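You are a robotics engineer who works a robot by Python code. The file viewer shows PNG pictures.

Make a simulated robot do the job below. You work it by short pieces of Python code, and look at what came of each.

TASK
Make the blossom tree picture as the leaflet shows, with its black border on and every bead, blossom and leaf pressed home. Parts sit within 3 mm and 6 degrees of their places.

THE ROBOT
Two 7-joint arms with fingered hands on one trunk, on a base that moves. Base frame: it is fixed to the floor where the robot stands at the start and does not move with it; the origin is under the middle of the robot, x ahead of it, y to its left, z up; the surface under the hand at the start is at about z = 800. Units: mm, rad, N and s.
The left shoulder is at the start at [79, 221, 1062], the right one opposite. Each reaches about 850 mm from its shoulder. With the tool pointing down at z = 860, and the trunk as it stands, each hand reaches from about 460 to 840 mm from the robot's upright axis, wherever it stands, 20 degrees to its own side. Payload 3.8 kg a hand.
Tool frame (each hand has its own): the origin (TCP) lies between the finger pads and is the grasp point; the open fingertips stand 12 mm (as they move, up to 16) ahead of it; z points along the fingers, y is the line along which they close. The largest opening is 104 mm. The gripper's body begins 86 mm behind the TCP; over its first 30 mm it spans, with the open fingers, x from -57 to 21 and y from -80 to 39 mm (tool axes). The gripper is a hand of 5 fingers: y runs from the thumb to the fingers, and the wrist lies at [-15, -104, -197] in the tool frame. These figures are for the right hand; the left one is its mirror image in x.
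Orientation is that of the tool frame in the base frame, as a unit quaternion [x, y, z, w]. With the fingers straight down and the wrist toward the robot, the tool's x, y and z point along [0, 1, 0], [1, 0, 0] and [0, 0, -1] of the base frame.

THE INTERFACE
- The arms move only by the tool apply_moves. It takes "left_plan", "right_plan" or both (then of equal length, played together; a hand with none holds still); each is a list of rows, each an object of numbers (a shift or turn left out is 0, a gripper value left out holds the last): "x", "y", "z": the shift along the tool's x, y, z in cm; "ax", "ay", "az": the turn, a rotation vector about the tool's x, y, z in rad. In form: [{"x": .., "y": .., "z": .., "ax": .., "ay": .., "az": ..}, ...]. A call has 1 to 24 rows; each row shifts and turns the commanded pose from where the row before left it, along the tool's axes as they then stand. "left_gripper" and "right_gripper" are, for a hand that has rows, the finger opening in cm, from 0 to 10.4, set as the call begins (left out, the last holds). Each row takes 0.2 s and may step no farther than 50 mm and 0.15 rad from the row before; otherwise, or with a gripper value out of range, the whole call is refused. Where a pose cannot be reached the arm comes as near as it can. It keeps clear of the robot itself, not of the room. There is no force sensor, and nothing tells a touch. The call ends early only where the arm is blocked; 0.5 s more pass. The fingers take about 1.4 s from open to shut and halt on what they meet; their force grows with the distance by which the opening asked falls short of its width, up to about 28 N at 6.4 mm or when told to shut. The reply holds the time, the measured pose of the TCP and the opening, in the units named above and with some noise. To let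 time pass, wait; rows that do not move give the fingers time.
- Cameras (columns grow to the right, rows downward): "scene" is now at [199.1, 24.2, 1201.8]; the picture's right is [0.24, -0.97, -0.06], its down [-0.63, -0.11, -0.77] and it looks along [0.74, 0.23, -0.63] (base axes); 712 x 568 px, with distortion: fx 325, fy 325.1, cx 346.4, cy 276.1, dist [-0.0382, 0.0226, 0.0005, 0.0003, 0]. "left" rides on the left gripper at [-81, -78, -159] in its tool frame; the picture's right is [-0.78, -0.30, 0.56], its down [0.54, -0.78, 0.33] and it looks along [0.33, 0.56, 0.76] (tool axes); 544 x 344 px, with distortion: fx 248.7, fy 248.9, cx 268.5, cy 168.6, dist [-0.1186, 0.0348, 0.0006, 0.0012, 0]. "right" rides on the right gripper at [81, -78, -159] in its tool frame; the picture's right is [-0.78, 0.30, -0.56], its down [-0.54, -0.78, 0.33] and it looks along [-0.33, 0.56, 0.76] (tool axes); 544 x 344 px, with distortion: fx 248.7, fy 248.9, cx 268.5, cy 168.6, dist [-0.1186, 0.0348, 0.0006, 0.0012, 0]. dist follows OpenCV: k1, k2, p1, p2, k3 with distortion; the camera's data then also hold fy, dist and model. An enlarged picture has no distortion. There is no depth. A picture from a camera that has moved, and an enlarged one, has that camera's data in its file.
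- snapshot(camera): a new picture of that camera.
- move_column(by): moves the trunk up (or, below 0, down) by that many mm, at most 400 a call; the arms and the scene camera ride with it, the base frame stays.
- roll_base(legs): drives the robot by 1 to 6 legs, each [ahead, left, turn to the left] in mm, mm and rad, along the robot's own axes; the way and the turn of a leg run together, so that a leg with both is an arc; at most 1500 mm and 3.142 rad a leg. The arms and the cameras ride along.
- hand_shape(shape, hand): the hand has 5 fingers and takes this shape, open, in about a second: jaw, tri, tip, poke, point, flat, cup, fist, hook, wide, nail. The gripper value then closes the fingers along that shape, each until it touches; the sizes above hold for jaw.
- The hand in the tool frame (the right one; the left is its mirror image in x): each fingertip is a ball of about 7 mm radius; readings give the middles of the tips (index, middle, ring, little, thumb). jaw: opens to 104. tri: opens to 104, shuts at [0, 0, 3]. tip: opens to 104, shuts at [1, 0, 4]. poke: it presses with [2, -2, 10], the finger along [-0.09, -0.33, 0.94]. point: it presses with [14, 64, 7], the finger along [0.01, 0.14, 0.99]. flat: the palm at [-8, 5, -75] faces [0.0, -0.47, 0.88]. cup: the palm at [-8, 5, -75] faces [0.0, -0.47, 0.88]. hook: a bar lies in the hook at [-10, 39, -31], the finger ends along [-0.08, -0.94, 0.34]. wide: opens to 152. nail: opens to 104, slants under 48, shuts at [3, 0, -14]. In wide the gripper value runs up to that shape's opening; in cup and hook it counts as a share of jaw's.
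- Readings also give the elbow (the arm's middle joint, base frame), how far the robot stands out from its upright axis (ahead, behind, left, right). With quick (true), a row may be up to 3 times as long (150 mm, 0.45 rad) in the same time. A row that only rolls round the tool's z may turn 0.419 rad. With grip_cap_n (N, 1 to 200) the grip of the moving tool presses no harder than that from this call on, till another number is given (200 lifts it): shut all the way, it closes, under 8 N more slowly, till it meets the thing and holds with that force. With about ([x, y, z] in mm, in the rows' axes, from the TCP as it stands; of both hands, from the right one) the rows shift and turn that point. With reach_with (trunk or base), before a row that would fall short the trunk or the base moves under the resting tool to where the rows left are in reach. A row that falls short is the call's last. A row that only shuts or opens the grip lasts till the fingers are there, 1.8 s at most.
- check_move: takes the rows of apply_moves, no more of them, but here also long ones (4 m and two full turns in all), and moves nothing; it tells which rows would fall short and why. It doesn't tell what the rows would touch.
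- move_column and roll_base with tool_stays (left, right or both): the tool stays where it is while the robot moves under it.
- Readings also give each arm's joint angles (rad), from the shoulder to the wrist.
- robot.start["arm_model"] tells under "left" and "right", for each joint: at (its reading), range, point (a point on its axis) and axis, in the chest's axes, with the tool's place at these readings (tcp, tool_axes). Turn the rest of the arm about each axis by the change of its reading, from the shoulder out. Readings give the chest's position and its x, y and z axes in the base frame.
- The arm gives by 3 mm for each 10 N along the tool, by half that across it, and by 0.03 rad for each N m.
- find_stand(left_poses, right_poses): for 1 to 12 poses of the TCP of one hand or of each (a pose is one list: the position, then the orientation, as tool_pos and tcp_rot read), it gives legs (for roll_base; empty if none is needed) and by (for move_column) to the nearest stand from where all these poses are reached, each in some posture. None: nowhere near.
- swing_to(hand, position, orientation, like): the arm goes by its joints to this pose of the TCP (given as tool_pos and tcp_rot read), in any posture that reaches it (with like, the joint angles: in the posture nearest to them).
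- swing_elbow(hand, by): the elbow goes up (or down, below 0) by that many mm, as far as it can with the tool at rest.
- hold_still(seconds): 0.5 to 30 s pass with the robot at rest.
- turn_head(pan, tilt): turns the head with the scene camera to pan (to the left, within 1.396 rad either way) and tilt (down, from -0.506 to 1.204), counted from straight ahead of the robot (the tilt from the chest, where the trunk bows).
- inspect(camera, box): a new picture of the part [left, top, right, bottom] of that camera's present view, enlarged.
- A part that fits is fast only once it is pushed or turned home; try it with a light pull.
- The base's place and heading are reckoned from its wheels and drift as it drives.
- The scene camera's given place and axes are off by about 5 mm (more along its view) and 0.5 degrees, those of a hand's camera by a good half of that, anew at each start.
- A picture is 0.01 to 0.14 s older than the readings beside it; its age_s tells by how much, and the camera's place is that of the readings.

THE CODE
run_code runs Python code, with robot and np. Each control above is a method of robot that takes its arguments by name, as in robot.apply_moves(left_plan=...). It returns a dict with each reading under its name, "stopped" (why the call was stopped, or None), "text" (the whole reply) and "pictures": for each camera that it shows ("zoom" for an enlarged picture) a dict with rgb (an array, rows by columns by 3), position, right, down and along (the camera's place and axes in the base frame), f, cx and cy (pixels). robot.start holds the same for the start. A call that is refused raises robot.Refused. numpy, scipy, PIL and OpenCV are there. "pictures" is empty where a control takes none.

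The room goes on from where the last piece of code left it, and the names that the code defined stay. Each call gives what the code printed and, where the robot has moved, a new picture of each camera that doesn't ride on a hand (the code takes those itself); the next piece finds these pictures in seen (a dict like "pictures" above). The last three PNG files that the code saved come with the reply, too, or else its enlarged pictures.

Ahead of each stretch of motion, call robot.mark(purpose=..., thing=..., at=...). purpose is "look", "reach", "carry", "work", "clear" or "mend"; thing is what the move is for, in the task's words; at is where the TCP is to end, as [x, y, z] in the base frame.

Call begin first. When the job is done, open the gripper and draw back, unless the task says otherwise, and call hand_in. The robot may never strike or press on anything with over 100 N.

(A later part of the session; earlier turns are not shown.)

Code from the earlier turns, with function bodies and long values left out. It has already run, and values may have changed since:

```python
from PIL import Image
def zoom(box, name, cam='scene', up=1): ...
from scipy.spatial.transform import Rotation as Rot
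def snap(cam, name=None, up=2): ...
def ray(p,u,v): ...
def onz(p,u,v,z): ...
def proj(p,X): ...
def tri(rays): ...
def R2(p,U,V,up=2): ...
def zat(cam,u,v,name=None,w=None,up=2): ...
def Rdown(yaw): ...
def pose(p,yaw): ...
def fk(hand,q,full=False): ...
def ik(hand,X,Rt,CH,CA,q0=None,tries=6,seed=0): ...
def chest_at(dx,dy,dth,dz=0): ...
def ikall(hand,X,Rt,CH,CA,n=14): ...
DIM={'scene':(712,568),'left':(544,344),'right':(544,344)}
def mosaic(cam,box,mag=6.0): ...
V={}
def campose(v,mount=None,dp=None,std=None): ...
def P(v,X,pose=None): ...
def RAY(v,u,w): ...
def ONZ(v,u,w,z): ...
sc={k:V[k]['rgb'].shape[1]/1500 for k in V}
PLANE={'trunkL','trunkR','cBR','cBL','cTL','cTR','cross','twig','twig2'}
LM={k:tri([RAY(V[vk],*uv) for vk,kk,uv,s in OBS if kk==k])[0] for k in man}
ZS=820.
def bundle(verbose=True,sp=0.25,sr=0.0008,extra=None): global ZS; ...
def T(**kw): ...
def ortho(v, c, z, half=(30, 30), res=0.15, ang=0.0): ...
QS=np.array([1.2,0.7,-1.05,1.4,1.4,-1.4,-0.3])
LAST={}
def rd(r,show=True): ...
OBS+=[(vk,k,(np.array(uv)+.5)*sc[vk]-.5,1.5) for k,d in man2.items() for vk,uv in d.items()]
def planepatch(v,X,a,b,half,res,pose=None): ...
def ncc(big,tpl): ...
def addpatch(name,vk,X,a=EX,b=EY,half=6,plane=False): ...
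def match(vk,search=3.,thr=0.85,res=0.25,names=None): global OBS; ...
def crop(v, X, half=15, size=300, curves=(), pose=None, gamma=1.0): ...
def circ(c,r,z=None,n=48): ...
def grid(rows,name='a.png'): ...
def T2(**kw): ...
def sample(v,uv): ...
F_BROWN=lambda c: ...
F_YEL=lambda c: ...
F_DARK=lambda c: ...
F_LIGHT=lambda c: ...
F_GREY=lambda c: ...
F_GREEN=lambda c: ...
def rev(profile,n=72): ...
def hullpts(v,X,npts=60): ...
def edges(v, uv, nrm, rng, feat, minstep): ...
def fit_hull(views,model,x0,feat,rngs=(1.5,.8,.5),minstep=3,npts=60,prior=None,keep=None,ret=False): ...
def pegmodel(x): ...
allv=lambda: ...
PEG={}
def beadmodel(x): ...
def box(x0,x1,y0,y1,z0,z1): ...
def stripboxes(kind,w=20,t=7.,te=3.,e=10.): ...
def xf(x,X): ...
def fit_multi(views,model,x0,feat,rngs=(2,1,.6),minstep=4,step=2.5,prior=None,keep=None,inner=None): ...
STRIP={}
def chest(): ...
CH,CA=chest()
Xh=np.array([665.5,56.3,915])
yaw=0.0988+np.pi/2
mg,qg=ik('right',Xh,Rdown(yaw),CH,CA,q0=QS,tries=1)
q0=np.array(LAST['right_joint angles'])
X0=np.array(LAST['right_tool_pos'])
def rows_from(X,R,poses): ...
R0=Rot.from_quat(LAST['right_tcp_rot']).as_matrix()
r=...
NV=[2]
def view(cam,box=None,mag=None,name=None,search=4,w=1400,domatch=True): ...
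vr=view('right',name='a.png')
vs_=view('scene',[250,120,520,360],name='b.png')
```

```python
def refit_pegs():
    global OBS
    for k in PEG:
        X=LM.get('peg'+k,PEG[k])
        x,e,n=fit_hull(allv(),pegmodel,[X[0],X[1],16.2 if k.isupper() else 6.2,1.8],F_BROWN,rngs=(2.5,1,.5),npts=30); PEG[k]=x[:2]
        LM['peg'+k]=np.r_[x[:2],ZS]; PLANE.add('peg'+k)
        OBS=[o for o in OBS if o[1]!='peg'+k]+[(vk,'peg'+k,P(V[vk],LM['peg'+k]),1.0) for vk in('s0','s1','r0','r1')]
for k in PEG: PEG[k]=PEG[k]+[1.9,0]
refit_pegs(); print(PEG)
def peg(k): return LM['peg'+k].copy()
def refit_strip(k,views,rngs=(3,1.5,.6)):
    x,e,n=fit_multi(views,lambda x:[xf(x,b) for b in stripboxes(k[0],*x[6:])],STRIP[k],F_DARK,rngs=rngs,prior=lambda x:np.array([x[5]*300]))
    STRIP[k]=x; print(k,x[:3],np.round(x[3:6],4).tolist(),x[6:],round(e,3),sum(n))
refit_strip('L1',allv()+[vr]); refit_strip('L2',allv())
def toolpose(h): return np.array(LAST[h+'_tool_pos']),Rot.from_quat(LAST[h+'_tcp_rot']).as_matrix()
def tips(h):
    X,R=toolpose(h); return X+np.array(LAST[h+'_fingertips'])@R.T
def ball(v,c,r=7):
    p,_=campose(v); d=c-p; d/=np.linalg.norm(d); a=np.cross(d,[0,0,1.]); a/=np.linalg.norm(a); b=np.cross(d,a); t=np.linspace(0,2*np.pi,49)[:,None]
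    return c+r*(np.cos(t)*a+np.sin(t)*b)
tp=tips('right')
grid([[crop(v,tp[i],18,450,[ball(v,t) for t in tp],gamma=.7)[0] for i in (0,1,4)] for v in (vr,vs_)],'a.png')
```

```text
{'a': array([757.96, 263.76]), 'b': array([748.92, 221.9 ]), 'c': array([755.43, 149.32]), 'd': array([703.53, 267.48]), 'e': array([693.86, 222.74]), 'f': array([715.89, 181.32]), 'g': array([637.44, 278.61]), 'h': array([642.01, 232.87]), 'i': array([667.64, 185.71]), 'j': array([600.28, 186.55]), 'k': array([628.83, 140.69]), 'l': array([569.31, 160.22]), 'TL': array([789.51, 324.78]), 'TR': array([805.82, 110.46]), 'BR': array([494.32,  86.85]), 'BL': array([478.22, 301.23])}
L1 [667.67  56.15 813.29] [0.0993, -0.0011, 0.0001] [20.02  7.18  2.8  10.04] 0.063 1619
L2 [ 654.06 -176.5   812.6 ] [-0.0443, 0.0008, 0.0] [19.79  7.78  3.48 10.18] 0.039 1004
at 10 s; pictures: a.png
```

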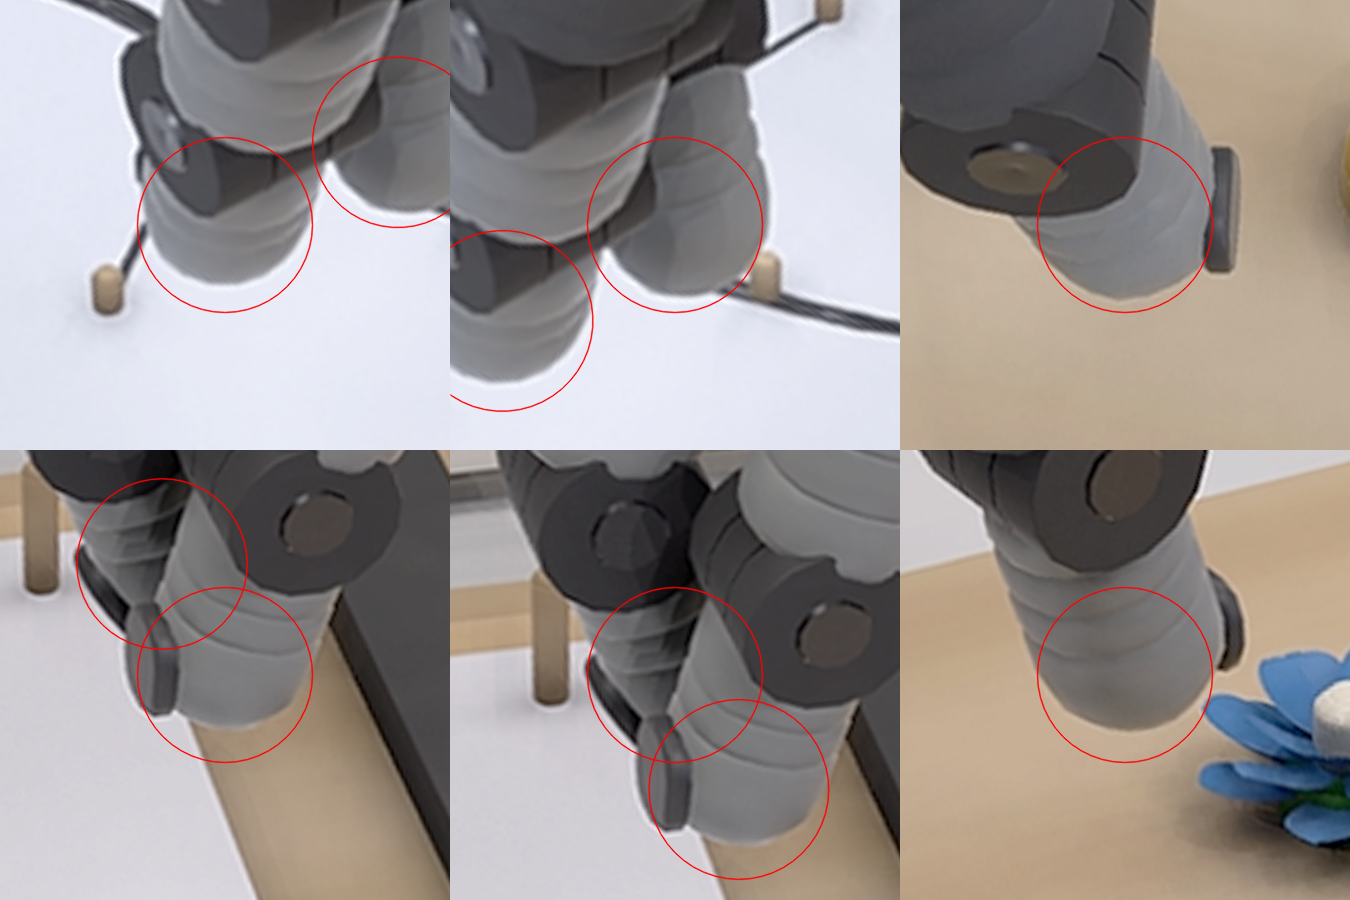

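```python
from scipy.spatial.transform import Slerp
CMD={'right':(Xh.copy(),Rdown(yaw)),'left':toolpose('left')}
def yawof(R): return np.arctan2(R[1,1],R[0,1])
def plan(h,wps,vmax=42.,acc=16.,vend=None,wmax=0.135,rr=25.,start=None):
    """wps: list of (X,R or None). Smooth path with rounded corners; returns poses per row."""
    X0,R0=start or CMD[h]; Xs=[X0]+[np.array(w[0],float) for w in wps]; Rs=[R0]
    for w in wps: Rs.append(Rs[-1] if w[1] is None else w[1])
    K=vmax/wmax; q=[np.r_[Xs[0],0.]]; ang=[0.]
    for i in range(1,len(Xs)):
        ang.append(ang[-1]+max(1e-7,np.linalg.norm(Rot.from_matrix(Rs[i-1].T@Rs[i]).as_rotvec()))); q.append(np.r_[Xs[i],ang[-1]*K])
    sl=Slerp(ang,Rot.from_matrix(np.array(Rs))); pts=[q[0]]
    for i in range(1,len(q)-1):
        la,lb=np.linalg.norm(q[i]-q[i-1]),np.linalg.norm(q[i+1]-q[i]); r_=rr[i-1] if np.ndim(rr) else rr
        a=q[i]+(q[i-1]-q[i])*min(.5,r_/la); b=q[i]+(q[i+1]-q[i])*min(.5,r_/lb)
        for t in np.linspace(0,1,9): pts.append((1-t)**2*a+2*t*(1-t)*q[i]+t*t*b)
    pts.append(q[-1]); pts=np.array(pts); d=np.diff(pts,axis=0); seg=np.maximum(np.linalg.norm(d[:,:3],axis=1),np.abs(d[:,3])); cs=np.r_[0,np.cumsum(seg)]; L=cs[-1]
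    ve=acc*0.7 if vend is None else vend
    for n in range(1,200):
        i=np.arange(n); st=np.minimum(vmax,np.minimum(acc*(i+0.8),ve+acc*0.75*(n-1-i)))
        if st.sum()>=L: break
    s=np.cumsum(st)*L/st.sum(); out=[]
    for si in s:
        p=np.array([np.interp(si,cs,pts[:,j]) for j in range(4)]); out.append((p[:3],sl(np.clip(p[3]/K,0,ang[-1])).as_matrix()))
    return out
def run(P_,grip=None,cap=None,check=False,quiet=False):
    """P_: {hand: poses}"""
    n=max(len(p) for p in P_.values()); grip=grip or {}
    P_={h:list(p)+[p[-1]]*(n-len(p)) for h,p in P_.items()}
    nch=int(np.ceil(n/24)); cuts=np.linspace(0,n,nch+1).round().astype(int)
    for a,b in zip(cuts[:-1],cuts[1:]):
        kw={h+'_plan':rows_from(*CMD[h],p[a:b]) for h,p in P_.items()}
        if check and a==0:
            t=robot.check_move(**kw)['text']
            if 'fall short' in t: print(t); raise RuntimeError('would fall short')
        if a==0:
            for h,g in grip.items(): kw[h+'_gripper']=g/10
            if cap is not None: kw['grip_cap_n']=cap
        r=rd(robot.apply_moves(**kw),False)
        for h,p in P_.items(): CMD[h]=p[b-1]
        if r.get('stopped'): print(r['text']); break
    if not quiet:
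        for h in P_: status(h)
    return r
def status(h):
    X,R=toolpose(h); Xc,Rc=CMD[h]
    print('t=%.1f %s at'%(LAST['clock'],h),X,'yaw %.3f'%yawof(R),'err',X-Xc,Rot.from_matrix(R@Rc.T).as_rotvec()*1e3,'w',LAST[h+'_width'],'tips',[LAST[h+'_fingertips'][i] for i in (0,1,4)],'q',np.array(LAST[h+'_joint angles']))
def go(h,wps,g=None,cap=None,check=False,**kw):
    return run({h:plan(h,wps,**kw)},{h:g} if g is not None else None,cap,check)
x=STRIP['L1']; yaw=x[3]+np.pi/2
r=go('right',[([x[0],x[1],836],Rdown(yaw))],g=29,vmax=18,acc=10,vend=5)
print(r.keys(), r['pictures'].keys())
```

```text
t=12.2 right at [668.   56.5 834.8] yaw 1.671 err [ 0.33  0.35 -1.2 ] [2.   0.1  0.68] w 30.4 tips [[8.9, 21.0, 4.2], [-9.4, 22.4, 2.7], [0.1, -22.0, 2.9]] q [ 1.53  0.65 -1.17  1.18  1.86 -1.4  -1.15]
dict_keys(['stopped', 'text', 'clock', 'left_tool_pos', 'left_tcp_rot', 'left_width', 'left_shape', 'left_fingertips', 'left_joint angles', 'left_elbow', 'right_tool_pos', 'right_tcp_rot', 'right_width', 'right_shape', 'right_fingertips', 'right_joint angles', 'right_elbow', "right joints allow a turn about the tool's z of", 'trunk travel left (down, up)', 'robot x, y, heading', 'stands out', 'chest position', 'chest axes', 'head pan, tilt', 'pictures']) dict_keys([])
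at 12 s; pictures: scene
```

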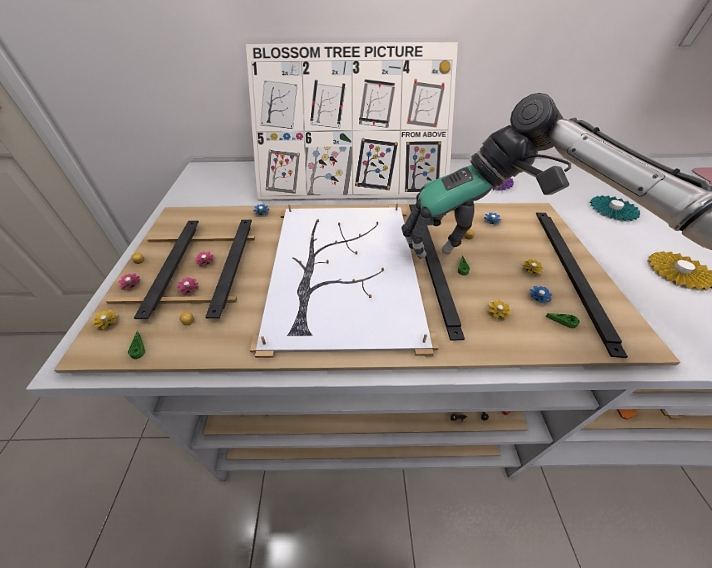

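```python
def boxat(cam,X,r):
    # image box of the camera's present view around world points X, r mm margin
    p=robot.snapshot(camera=cam)['pictures'][cam]; X=np.atleast_2d(X)
    G=np.vstack([X+d*r for d in np.vstack([np.eye(3),-np.eye(3)])]); uv=proj(p,G)
    return [*(uv.min(0)-4),*(uv.max(0)+4)]
vr=view('right',[0,0,400,344],name='a.png'); vs_=view('scene',[280,170,480,350],name=None)
bundle(2)
tp=tips('right')
grid([[crop(v,toolpose('right')[0]-[0,0,8],45,700,[ball(v,t) for t in tp[[0,1,4]]],gamma=.7)[0] for v in (vr,vs_)]],'b.png')
```

```text
view r004 (1151, 1337, 3) matches 22
view s005 (1094, 1209, 3) matches 30
scene [ 2.93 -2.21  7.28  2.1   6.31 -2.15] +- [0.67 1.52 1.42 0.82 1.32 1.29]
left [ 1.92 -1.07  2.69  0.62 -1.1   1.36] +- [1.48 1.19 1.68 1.13 0.91 1.65]
right [ 2.93  0.11 -6.3  -0.58 -3.65 -2.07] +- [1.21 0.88 1.52 1.1  0.64 1.34]
ZS 817.66 +- 1.81 cross [700.95 206.16 817.66] [0.45 0.36 1.81] {0: array([0.37, 1.68, 0.26])}
   s005 (0.07, 30) [-0.16 -0.08  0.08 -0.07 -0.04  0.03]
   s1 (0.1, 91) [ 0.02 -0.09  0.08 -0.02  0.07  0.05]
at 12 s; pictures: a.png, b.png
```

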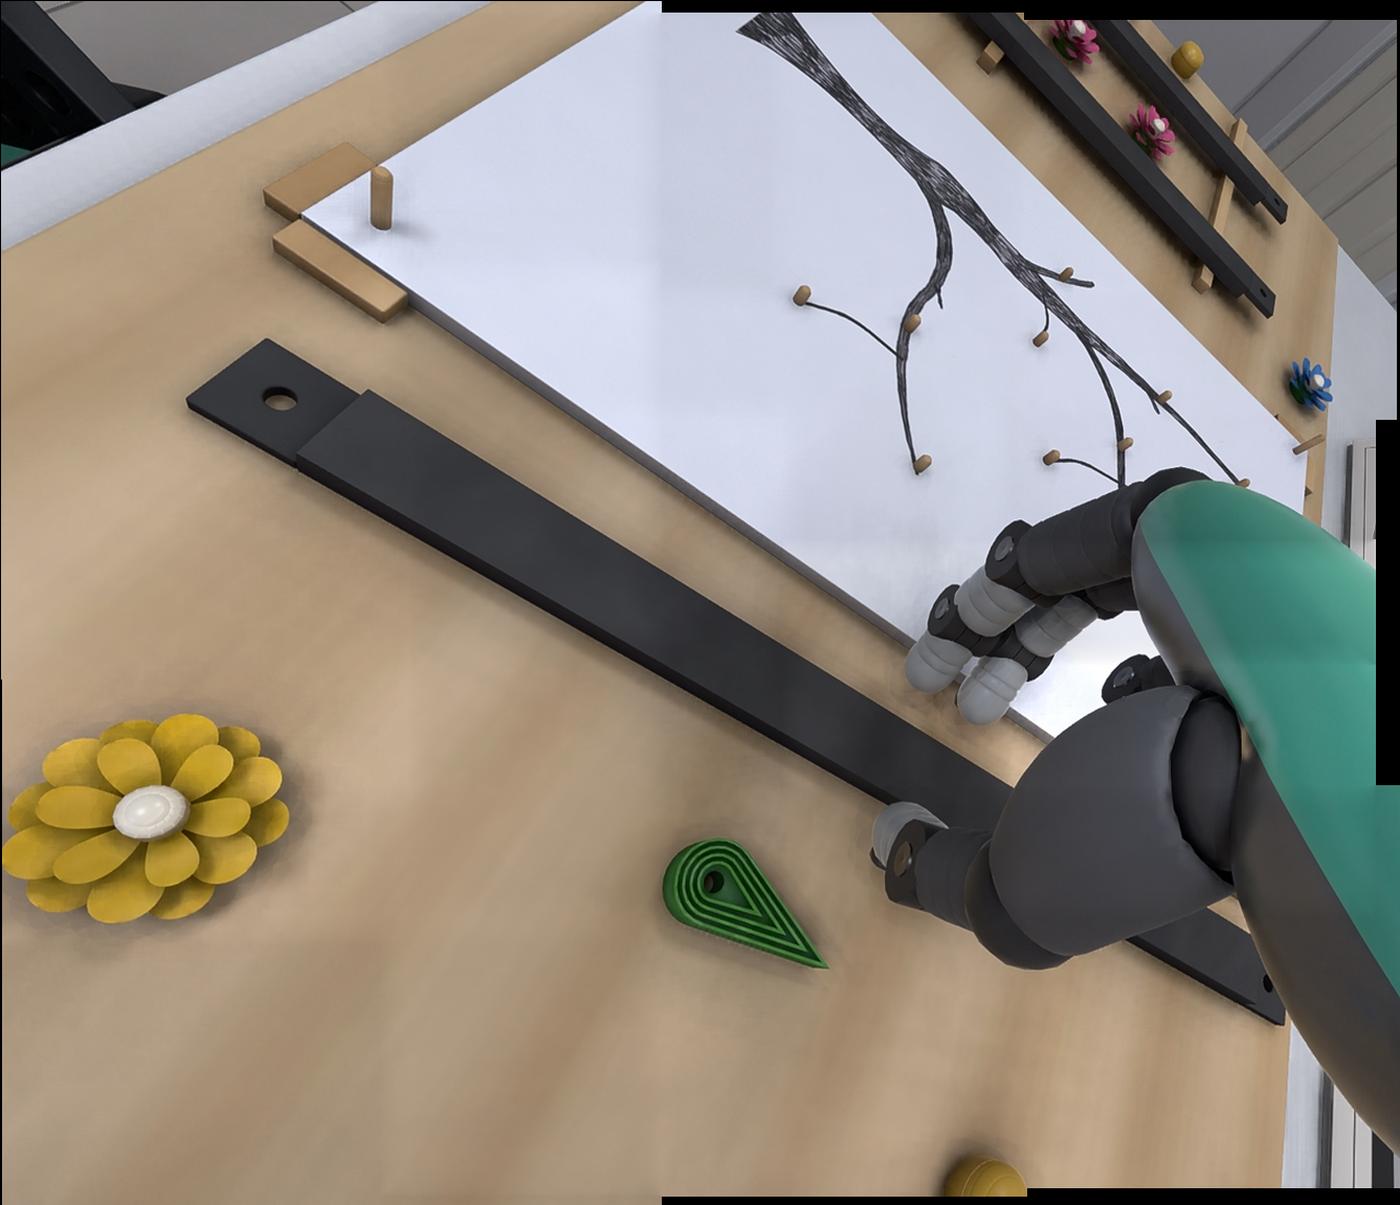

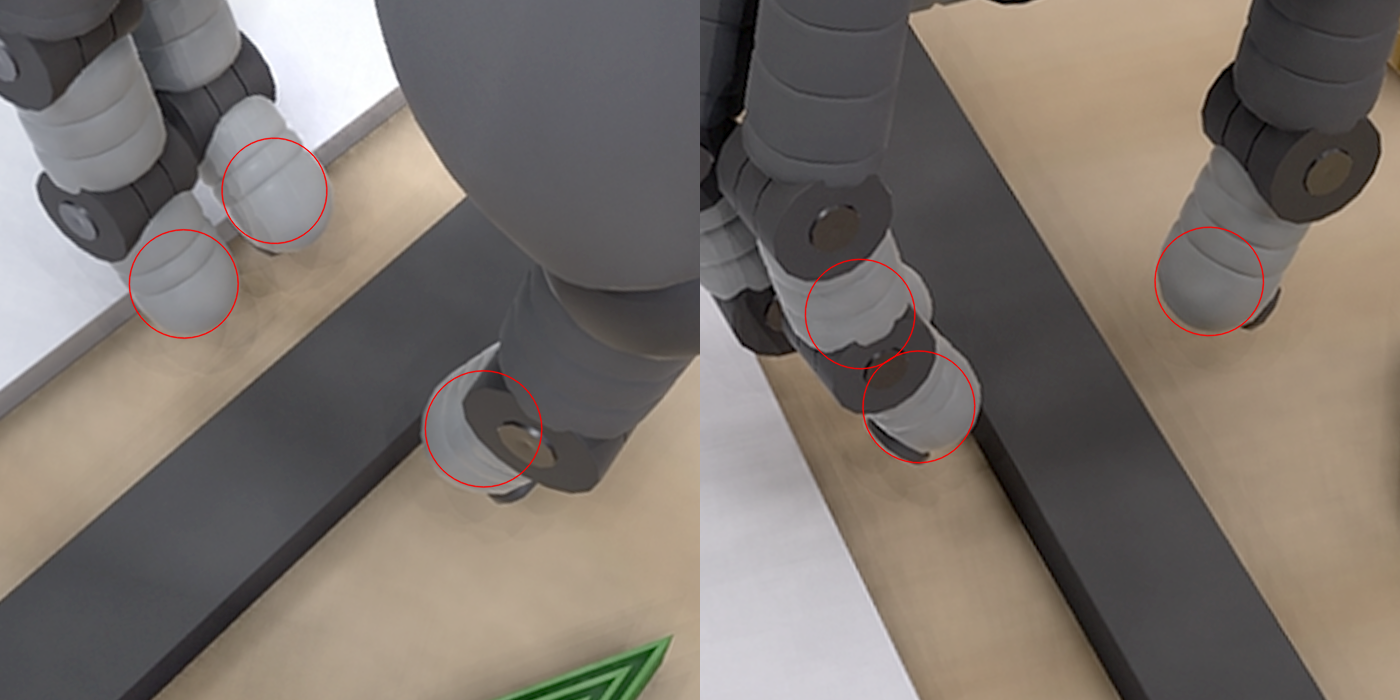

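```python
refit_strip('L1',allv()+[vr],rngs=(1.5,.6))
x=STRIP['L1']; yaw=x[3]+np.pi/2
r=go('right',[([x[0]-0.3,x[1]-0.3,822.3],Rdown(yaw))],vmax=6,acc=4,vend=2)
vr=view('right',[100,0,400,280],name=None); vs_=view('scene',[280,200,480,350],name=None)
bundle(2)
tp=tips('right')
grid([[crop(v,toolpose('right')[0]-[0,0,4],35,700,[ball(v,t) for t in tp[[0,1,4]]],gamma=.7)[0] for v in (vr,vs_)]],'b.png')
print(vr['p0']-toolpose('right')[0])
```

```text
L1 [667.74  55.9  812.4 ] [0.0986, 0.0001, 0.0003] [20.06  7.24  2.93 10.61] 0.057 1583
t=13.6 right at [668.2  55.2 823.8] yaw 1.671 err [ 0.76 -0.4   1.5 ] [2.  0.1 1.4] w 30.4 tips [[9.1, 21.6, 3.6], [-9.4, 22.4, 2.7], [0.1, -22.0, 2.9]] q [ 1.51  0.64 -1.17  1.17  1.85 -1.39 -1.16]
view r006 (916, 1001, 3) matches 21
view s007 (912, 1208, 3) matches 24
scene [ 2.83 -2.01  7.24  2.06  6.33 -2.3 ] +- [0.64 1.5  1.41 0.82 1.31 1.28]
left [ 1.97 -0.94  2.65  0.71 -1.07  1.25] +- [1.47 1.18 1.67 1.12 0.87 1.65]
right [ 2.81  0.34 -6.45 -0.59 -3.56 -2.22] +- [1.19 0.85 1.5  1.09 0.63 1.34]
ZS 817.79 +- 1.79 cross [700.75 206.06 817.79] [0.43 0.35 1.79] {0: array([0.37, 1.7 , 0.26])}
   s007 (0.07, 24) [-0.25  0.02  0.18 -0.04  0.    0.03]
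   s1 (0.11, 91) [ 0.09 -0.09  0.04  0.    0.08  0.04]
[-74.  -87.4 157.5]
at 14 s; pictures: scene, b.png
```

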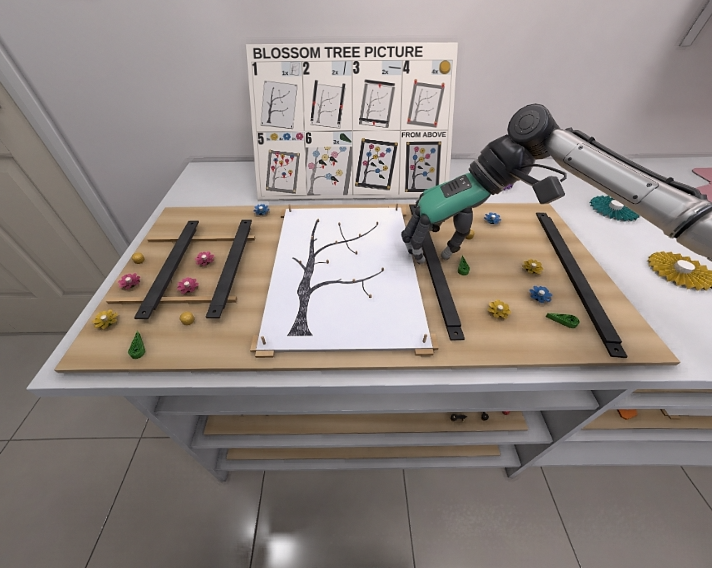

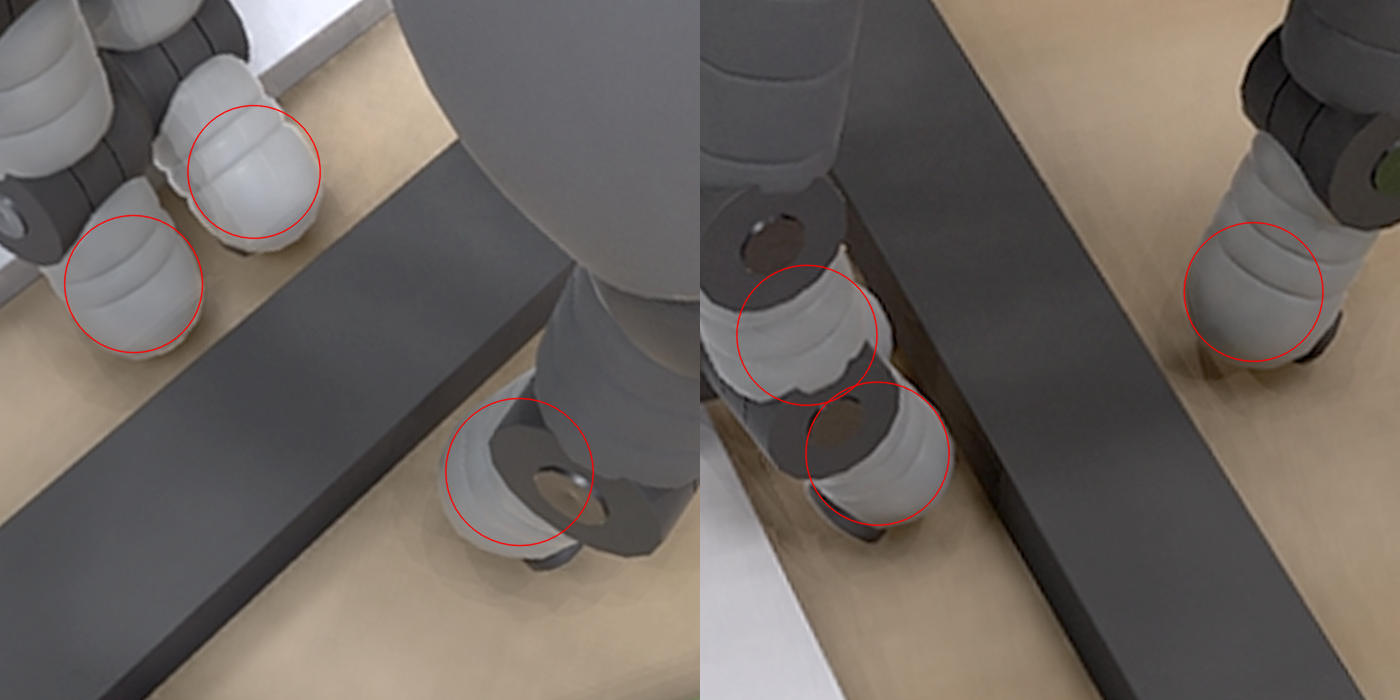

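```python
V['r0']['tool']={h:(np.array(robot.start[h+'_tool_pos']),Rot.from_quat(robot.start[h+'_tcp_rot']).as_matrix()) for h in('left','right')}; V['l0']['tool']=V['r0']['tool']
def handeye():
    global HE
    ts=[];Rs=[]; Mx=np.diag([-1,1,1.])
    for k,v in V.items():
        if v['cam']!='scene' and 'tool' in v:
            X,R=v['tool'][v['cam']]; t=R.T@(v['p0']-X); Rc=R.T@v['R0']
            if v['cam']=='left': t=Mx@t; Rc=Mx@Rc@Mx
            ts.append(t);Rs.append(Rc)
    t=np.mean(ts,0); Rc=Rot.from_matrix(np.array(Rs)).mean().as_matrix()
    print('hand-eye',t,np.std(ts,0),(Rot.from_matrix(np.array(Rs))*Rot.from_matrix(Rc).inv()).as_rotvec().std(0)*1e3,len(ts))
    HE={'right':(t,Rc),'left':(Mx@t,Mx@Rc@Mx)}
handeye(); print(np.round(HE['right'][1].T,4).tolist())
def vtool(v,fit=True):
    t,Rc=HE[v['cam']]; m=v['dp'] if fit else np.zeros(6)
    R=v['R0']@Rot.from_rotvec(m[:3]).as_matrix(); p=v['p0']+v['R0']@m[3:]
    Rt=R@Rc.T; return p-Rt@t,Rt
for k in ('r002','r004','r006'):
    print(k,V[k]['p0'],vtool(V[k],False)[0],vtool(V[k])[0],V[k]['tool']['right'][0],V[k]['dp']*[1e3,1e3,1e3,1,1,1],Rot.from_matrix(vtool(V[k])[1]@CMD['right'][1].T).as_rotvec()*1e3)
```

```text
hand-eye [  81.46  -78.95 -159.37] [0.76 0.98 1.39] [1.69 0.72 1.15] 5
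[[-0.7763, 0.2951, -0.557], [-0.5345, -0.7766, 0.3335], [-0.3341, 0.5566, 0.7606]]
r002 [ 591.9  -31.8 1074. ] [665.14  55.5  915.  ] [665.16  55.5  914.54] [665.5  56.3 913.5] [-0.31 -0.5   0.23 -0.14  0.1   0.36] [ 3.31 -0.13  1.41]
r004 [594.6 -31.3 992.9] [668.08  55.52 833.75] [667.65  55.76 834.13] [668.   56.5 834.8] [ 1.48  0.12 -0.67 -0.06 -0.27 -0.32] [ 2.78 -0.69  0.62]
r006 [594.2 -32.2 981.3] [667.29  55.12 822.24] [667.69  55.   822.29] [668.2  55.2 823.8] [-0.62  0.73 -0.3   0.13  0.2   0.02] [ 3.86 -0.47  1.14]
at 14 s; pictures: none, as the robot has not moved
```

```python
ZPRIOR=(817.8,0.3)
def grip(h,g,cap=None,n=1):
    return run({h:[CMD[h]]*n},{h:g},cap)
r=grip('right',0,cap=16)
robot.mark(purpose='carry',thing='long black border strip',at=[634,313,829])
X,R=CMD['right']
r=go('right',[(X+[0,0,32],None)],vmax=10,acc=5,vend=6)
vr=view('right',[0,0,400,344],name='a.png'); vs_=view('scene',[290,170,490,360],name='b.png')
```

```text
t=15.1 right at [667.2  55.3 824.7] yaw 1.667 err [-0.24 -0.3   2.4 ] [ 0.1 -2.  -2.6] w 11.5 tips [[8.7, 12.0, 3.5], [-10.6, 11.7, 4.1], [0.0, -17.4, 3.3]] q [ 1.51  0.65 -1.17  1.17  1.85 -1.39 -1.16]
t=16.6 right at [667.9  55.7 856.4] yaw 1.671 err [0.46 0.1  2.1 ] [3.99 0.2  1.4 ] w 8.0 tips [[9.1, 7.4, 3.3], [-8.9, 8.8, 1.3], [-1.3, -12.1, 1.6]] q [ 1.55  0.65 -1.15  1.19  1.86 -1.44 -1.12]
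view r008 (1151, 1337, 3) matches 23
view s009 (1156, 1210, 3) matches 25
at 17 s; pictures: scene, a.png, b.png
```

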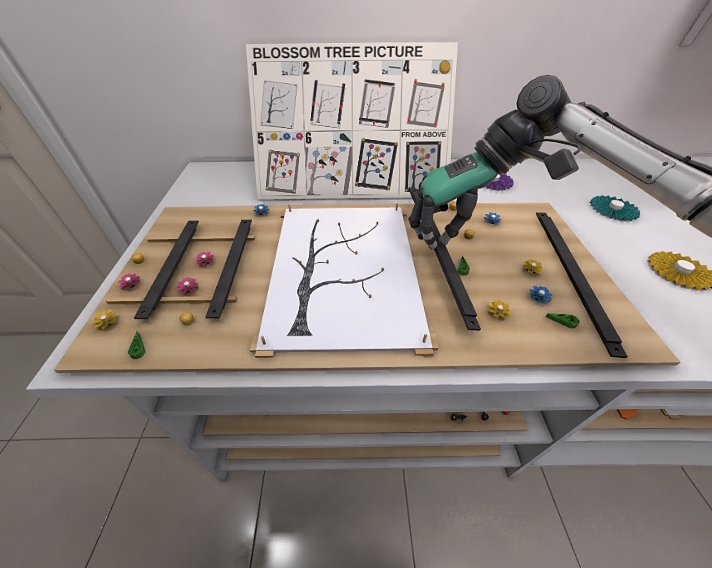

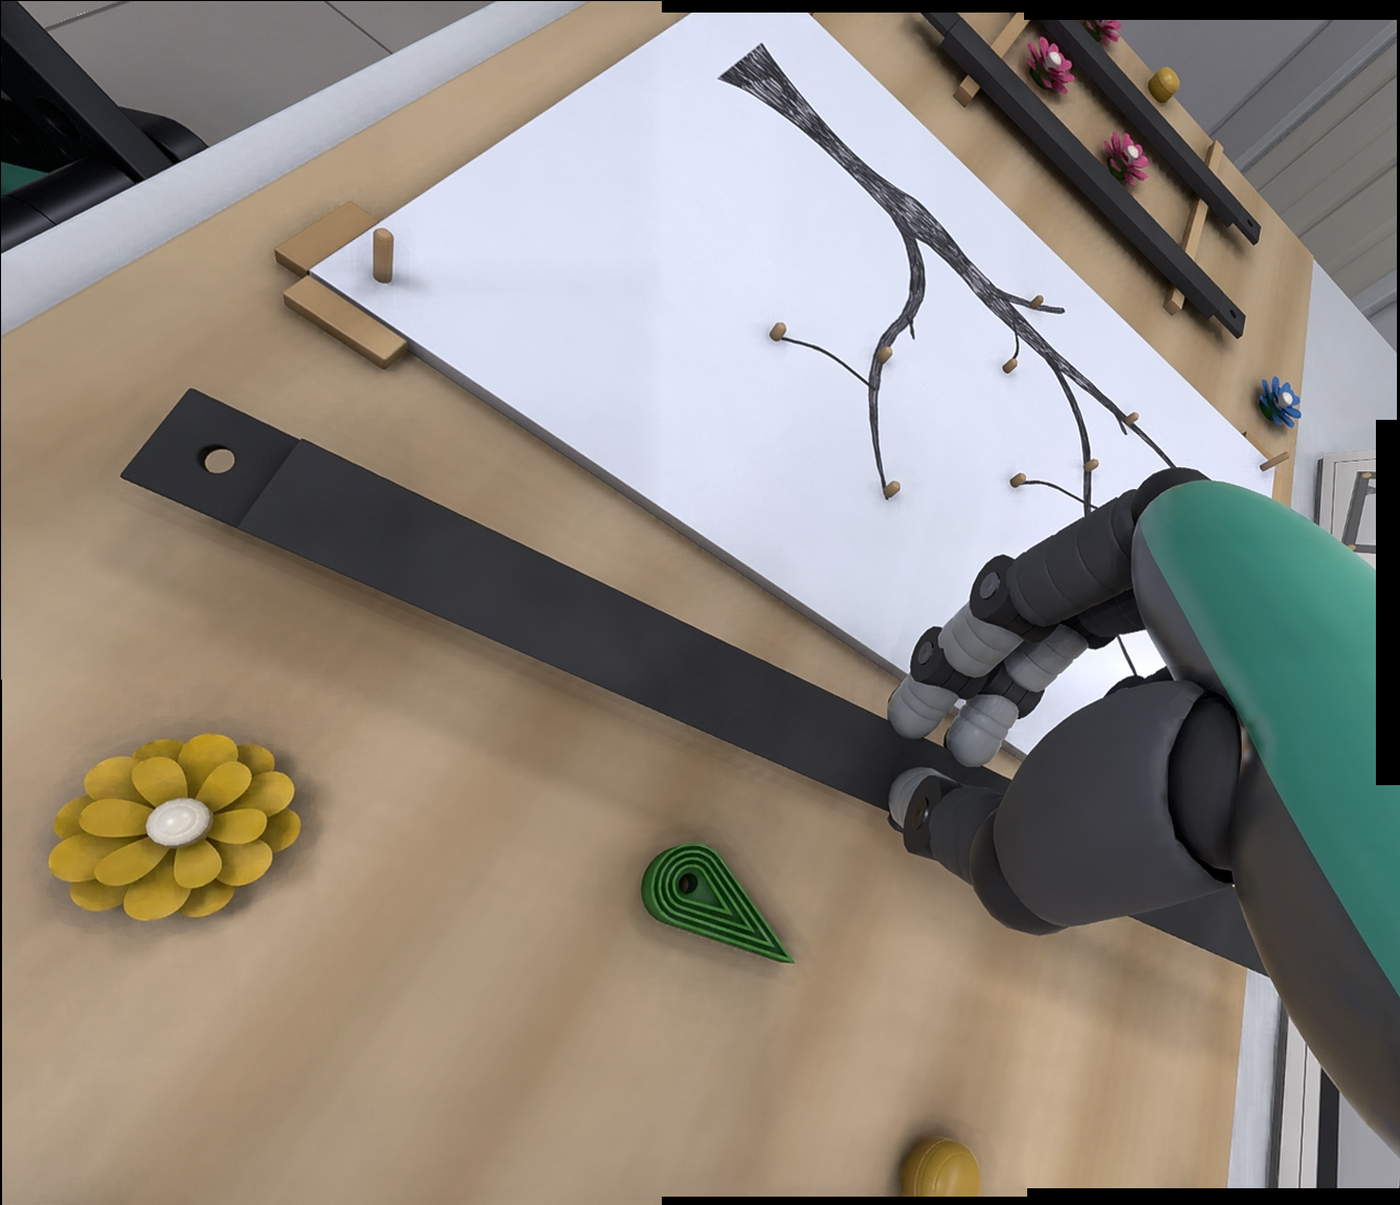

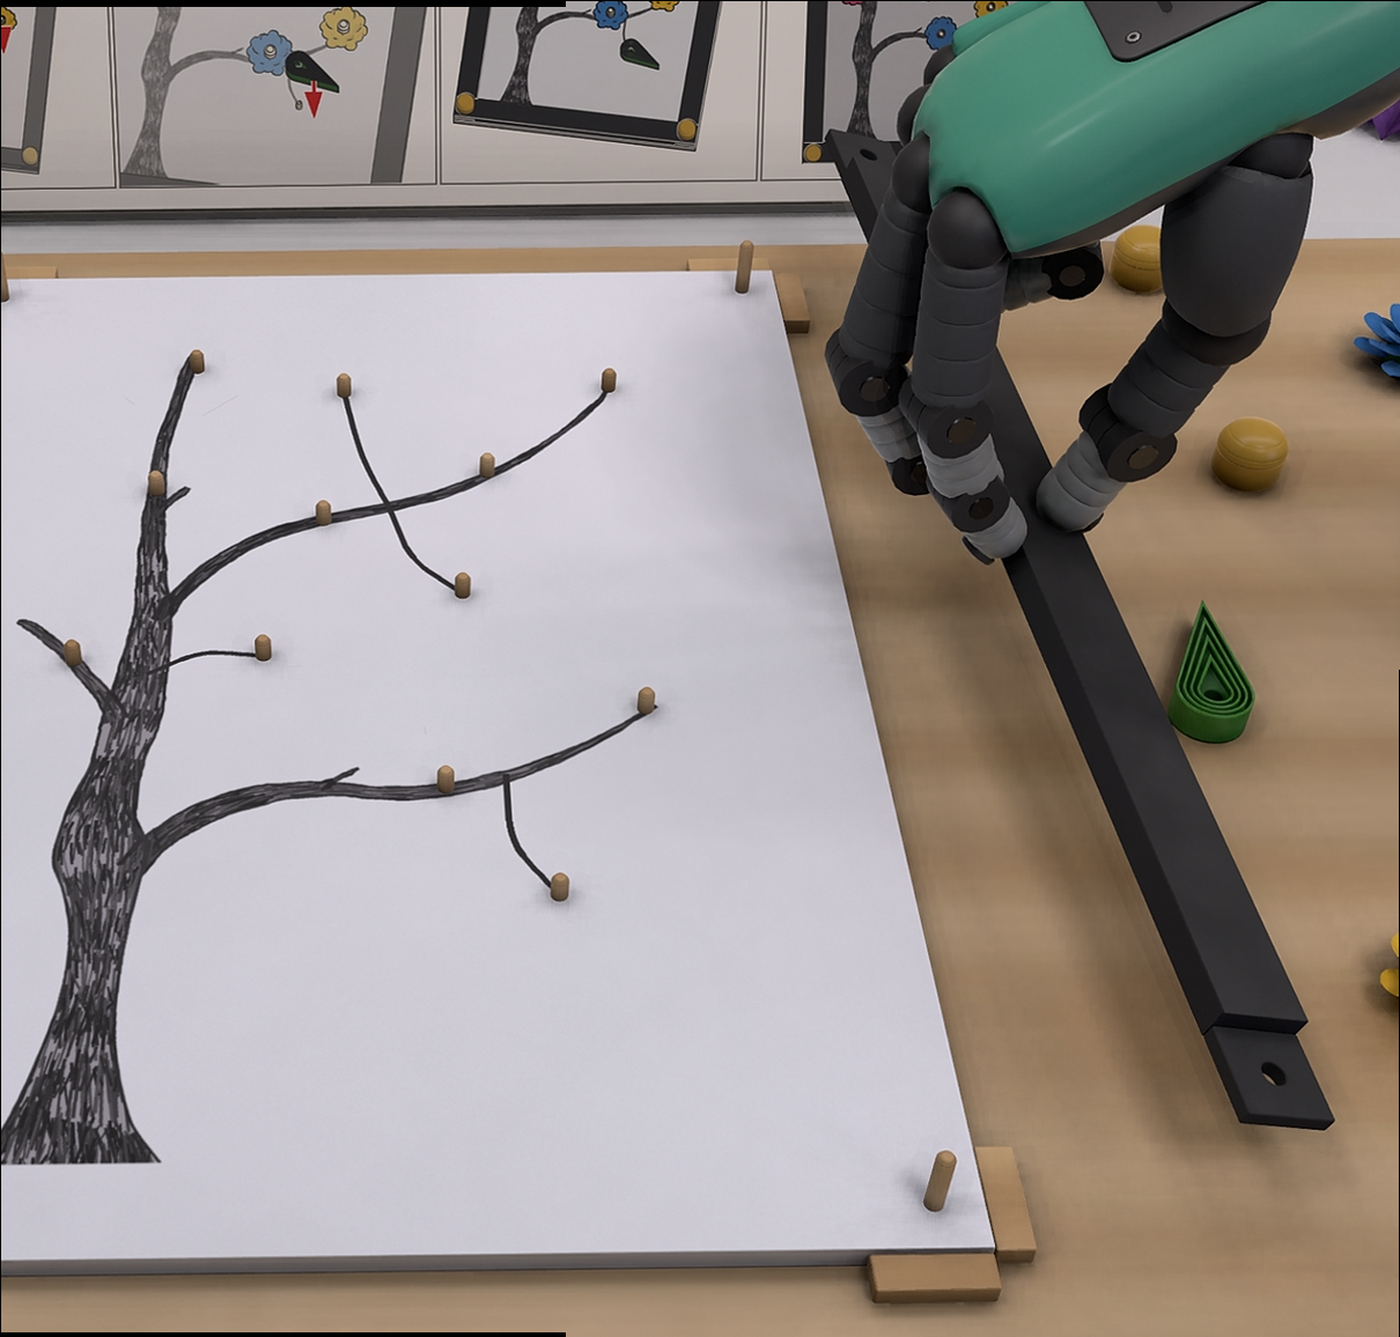

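```python
bundle(False)
def pv(v,U,W): return (np.array([U,W])+.5)*sc[v['key']]-.5
hn,e=tri([RAY(vr,*pv(vr,217,459)),RAY(vs_,*pv(vs_,1273,1074))]); print(hn,e)
o,d=RAY(vs_,*pv(vs_,868,155)); b=(o-hn)@d; t=-b+np.sqrt(b*b-((o-hn)@(o-hn)-312**2)); hf=o+t*d; print(hf)
c=(hn+hf)/2; dd=hf-hn
x0=[c[0],c[1],c[2]-3,np.arctan2(dd[1],dd[0]),-np.arcsin(dd[2]/312),0.3]
def strip_model(kind): return lambda x:[xf(x,b) for b in stripboxes(kind,20,7.1,3.0,10)]
def edges_of(B):
    out=[]
    for b in B:
        for i in range(8):
            for m in (1,2,4):
                if not i&m: out.append(b[[i,i|m]])
    return out
nothand=lambda i,o:(o.mean(-1)>i.mean(-1)*1.5)
x,e,n=fit_multi([vr,vs_],strip_model('L'),x0,F_DARK,rngs=(3,2,1,.6),inner=nothand); print(x[:3],x[3:].round(4).tolist(),e,n)
E=edges_of(strip_model('L')(x)); tp=tips('right')
grid([[crop(v,X,25,450,E+[(ball(v,t),(0,255,0)) for t in tp[[0,1,4]]],gamma=.6)[0] for X in (hn,x[:3],hf)] for v in (vr,vs_)],'a.png')
```

```text
[515.26  22.56 836.01] [np.float64(0.11032213770508666), np.float64(0.11032213770523724)]
[821.91  77.4  853.45]
[668.57  50.75 841.61] [0.1763, -0.0546, 0.2872] 0.06033950831683602 [129, 53, 0, 139, 51, 13]
at 17 s; pictures: a.png
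```

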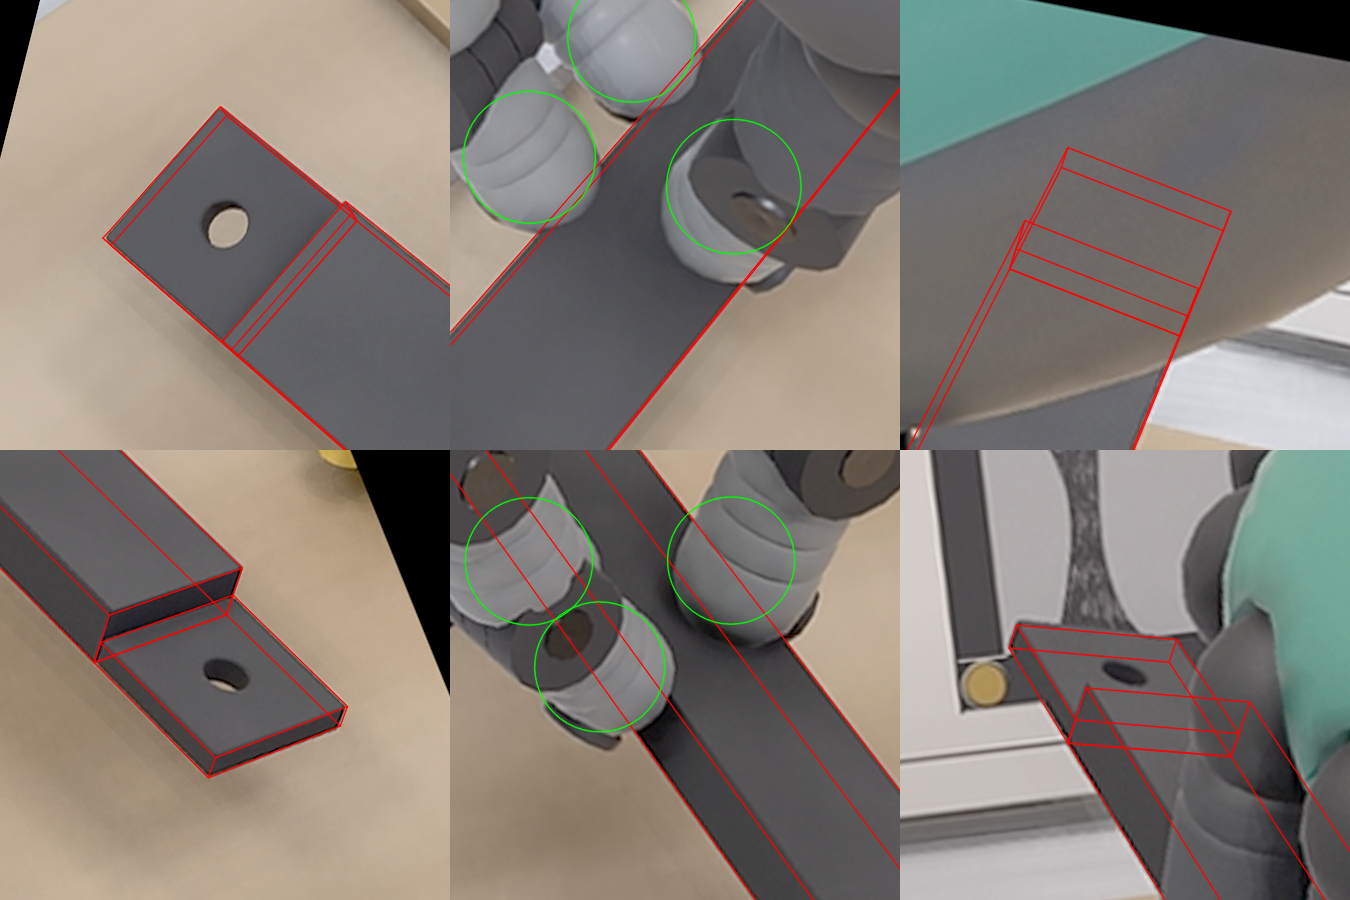

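```python
Xt,Rt=vtool(vr); print('actual-cmd',Xt-CMD['right'][0],Rot.from_matrix(Rt@CMD['right'][1].T).as_rotvec()*1e3)
def RX(x): return Rot.from_euler('ZYX',x[3:6]).as_matrix()
def inhand(v,x):
    Xt,Rt=vtool(v); return Rt.T@(x[:3]-Xt),Rt.T@RX(x)
def tool_for(ih,X,R):
    Rt=R@ih[1].T; return np.array(X)-Rt@ih[0],Rt
def Rz(a): return Rot.from_rotvec([0,0,a]).as_matrix()
def seat(a,b,dz):
    A,B=peg(a),peg(b); d=B-A; return (A+B)/2+[0,0,dz],Rz(np.arctan2(d[1],d[0]))
IH=inhand(vr,x); print(IH)
Xg,Rg=tool_for(IH,*seat('BR','TR',22)); print(Xg)
robot.mark(purpose='carry',thing='long black border strip',at=(Xg-[0,0,22]).tolist())
X,R=CMD['right']
Rm=Slerp([0,1],Rot.from_matrix([R,Rg]))(0.6).as_matrix()
r=go('right',[(X+[-3,8,7],Rm),(Xg+[0,0,1],Rg)],vmax=12,acc=5,vend=3,wmax=0.06,check=True)
vr=view('right',[0,0,400,344],name='a.png'); vs_=view('scene',[290,170,490,360],name='b.png')
```

```text
actual-cmd [ 0.14 -0.57 -0.43] [ 3.01 -1.17  0.84]
(array([-0.54, -4.4 , 12.25]), array([[-1.  ,  0.09,  0.03],
       [ 0.08,  0.96, -0.28],
       [-0.05, -0.28, -0.96]]))
[649.81 106.21 850.32]
t=18.6 right at [650.5 106.  850.4] yaw 1.563 err [ 0.69 -0.21 -0.92] [ 0.65 -3.02 -2.42] w 7.9 tips [[9.1, 7.4, 3.3], [-8.9, 8.8, 1.3], [-1.0, -11.8, 3.3]] q [ 1.67  0.5  -1.32  1.26  1.66 -1.46 -0.75]
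view r010 (1151, 1337, 3) matches 21
view s011 (1156, 1210, 3) matches 24
at 19 s; pictures: scene, a.png, b.png
```

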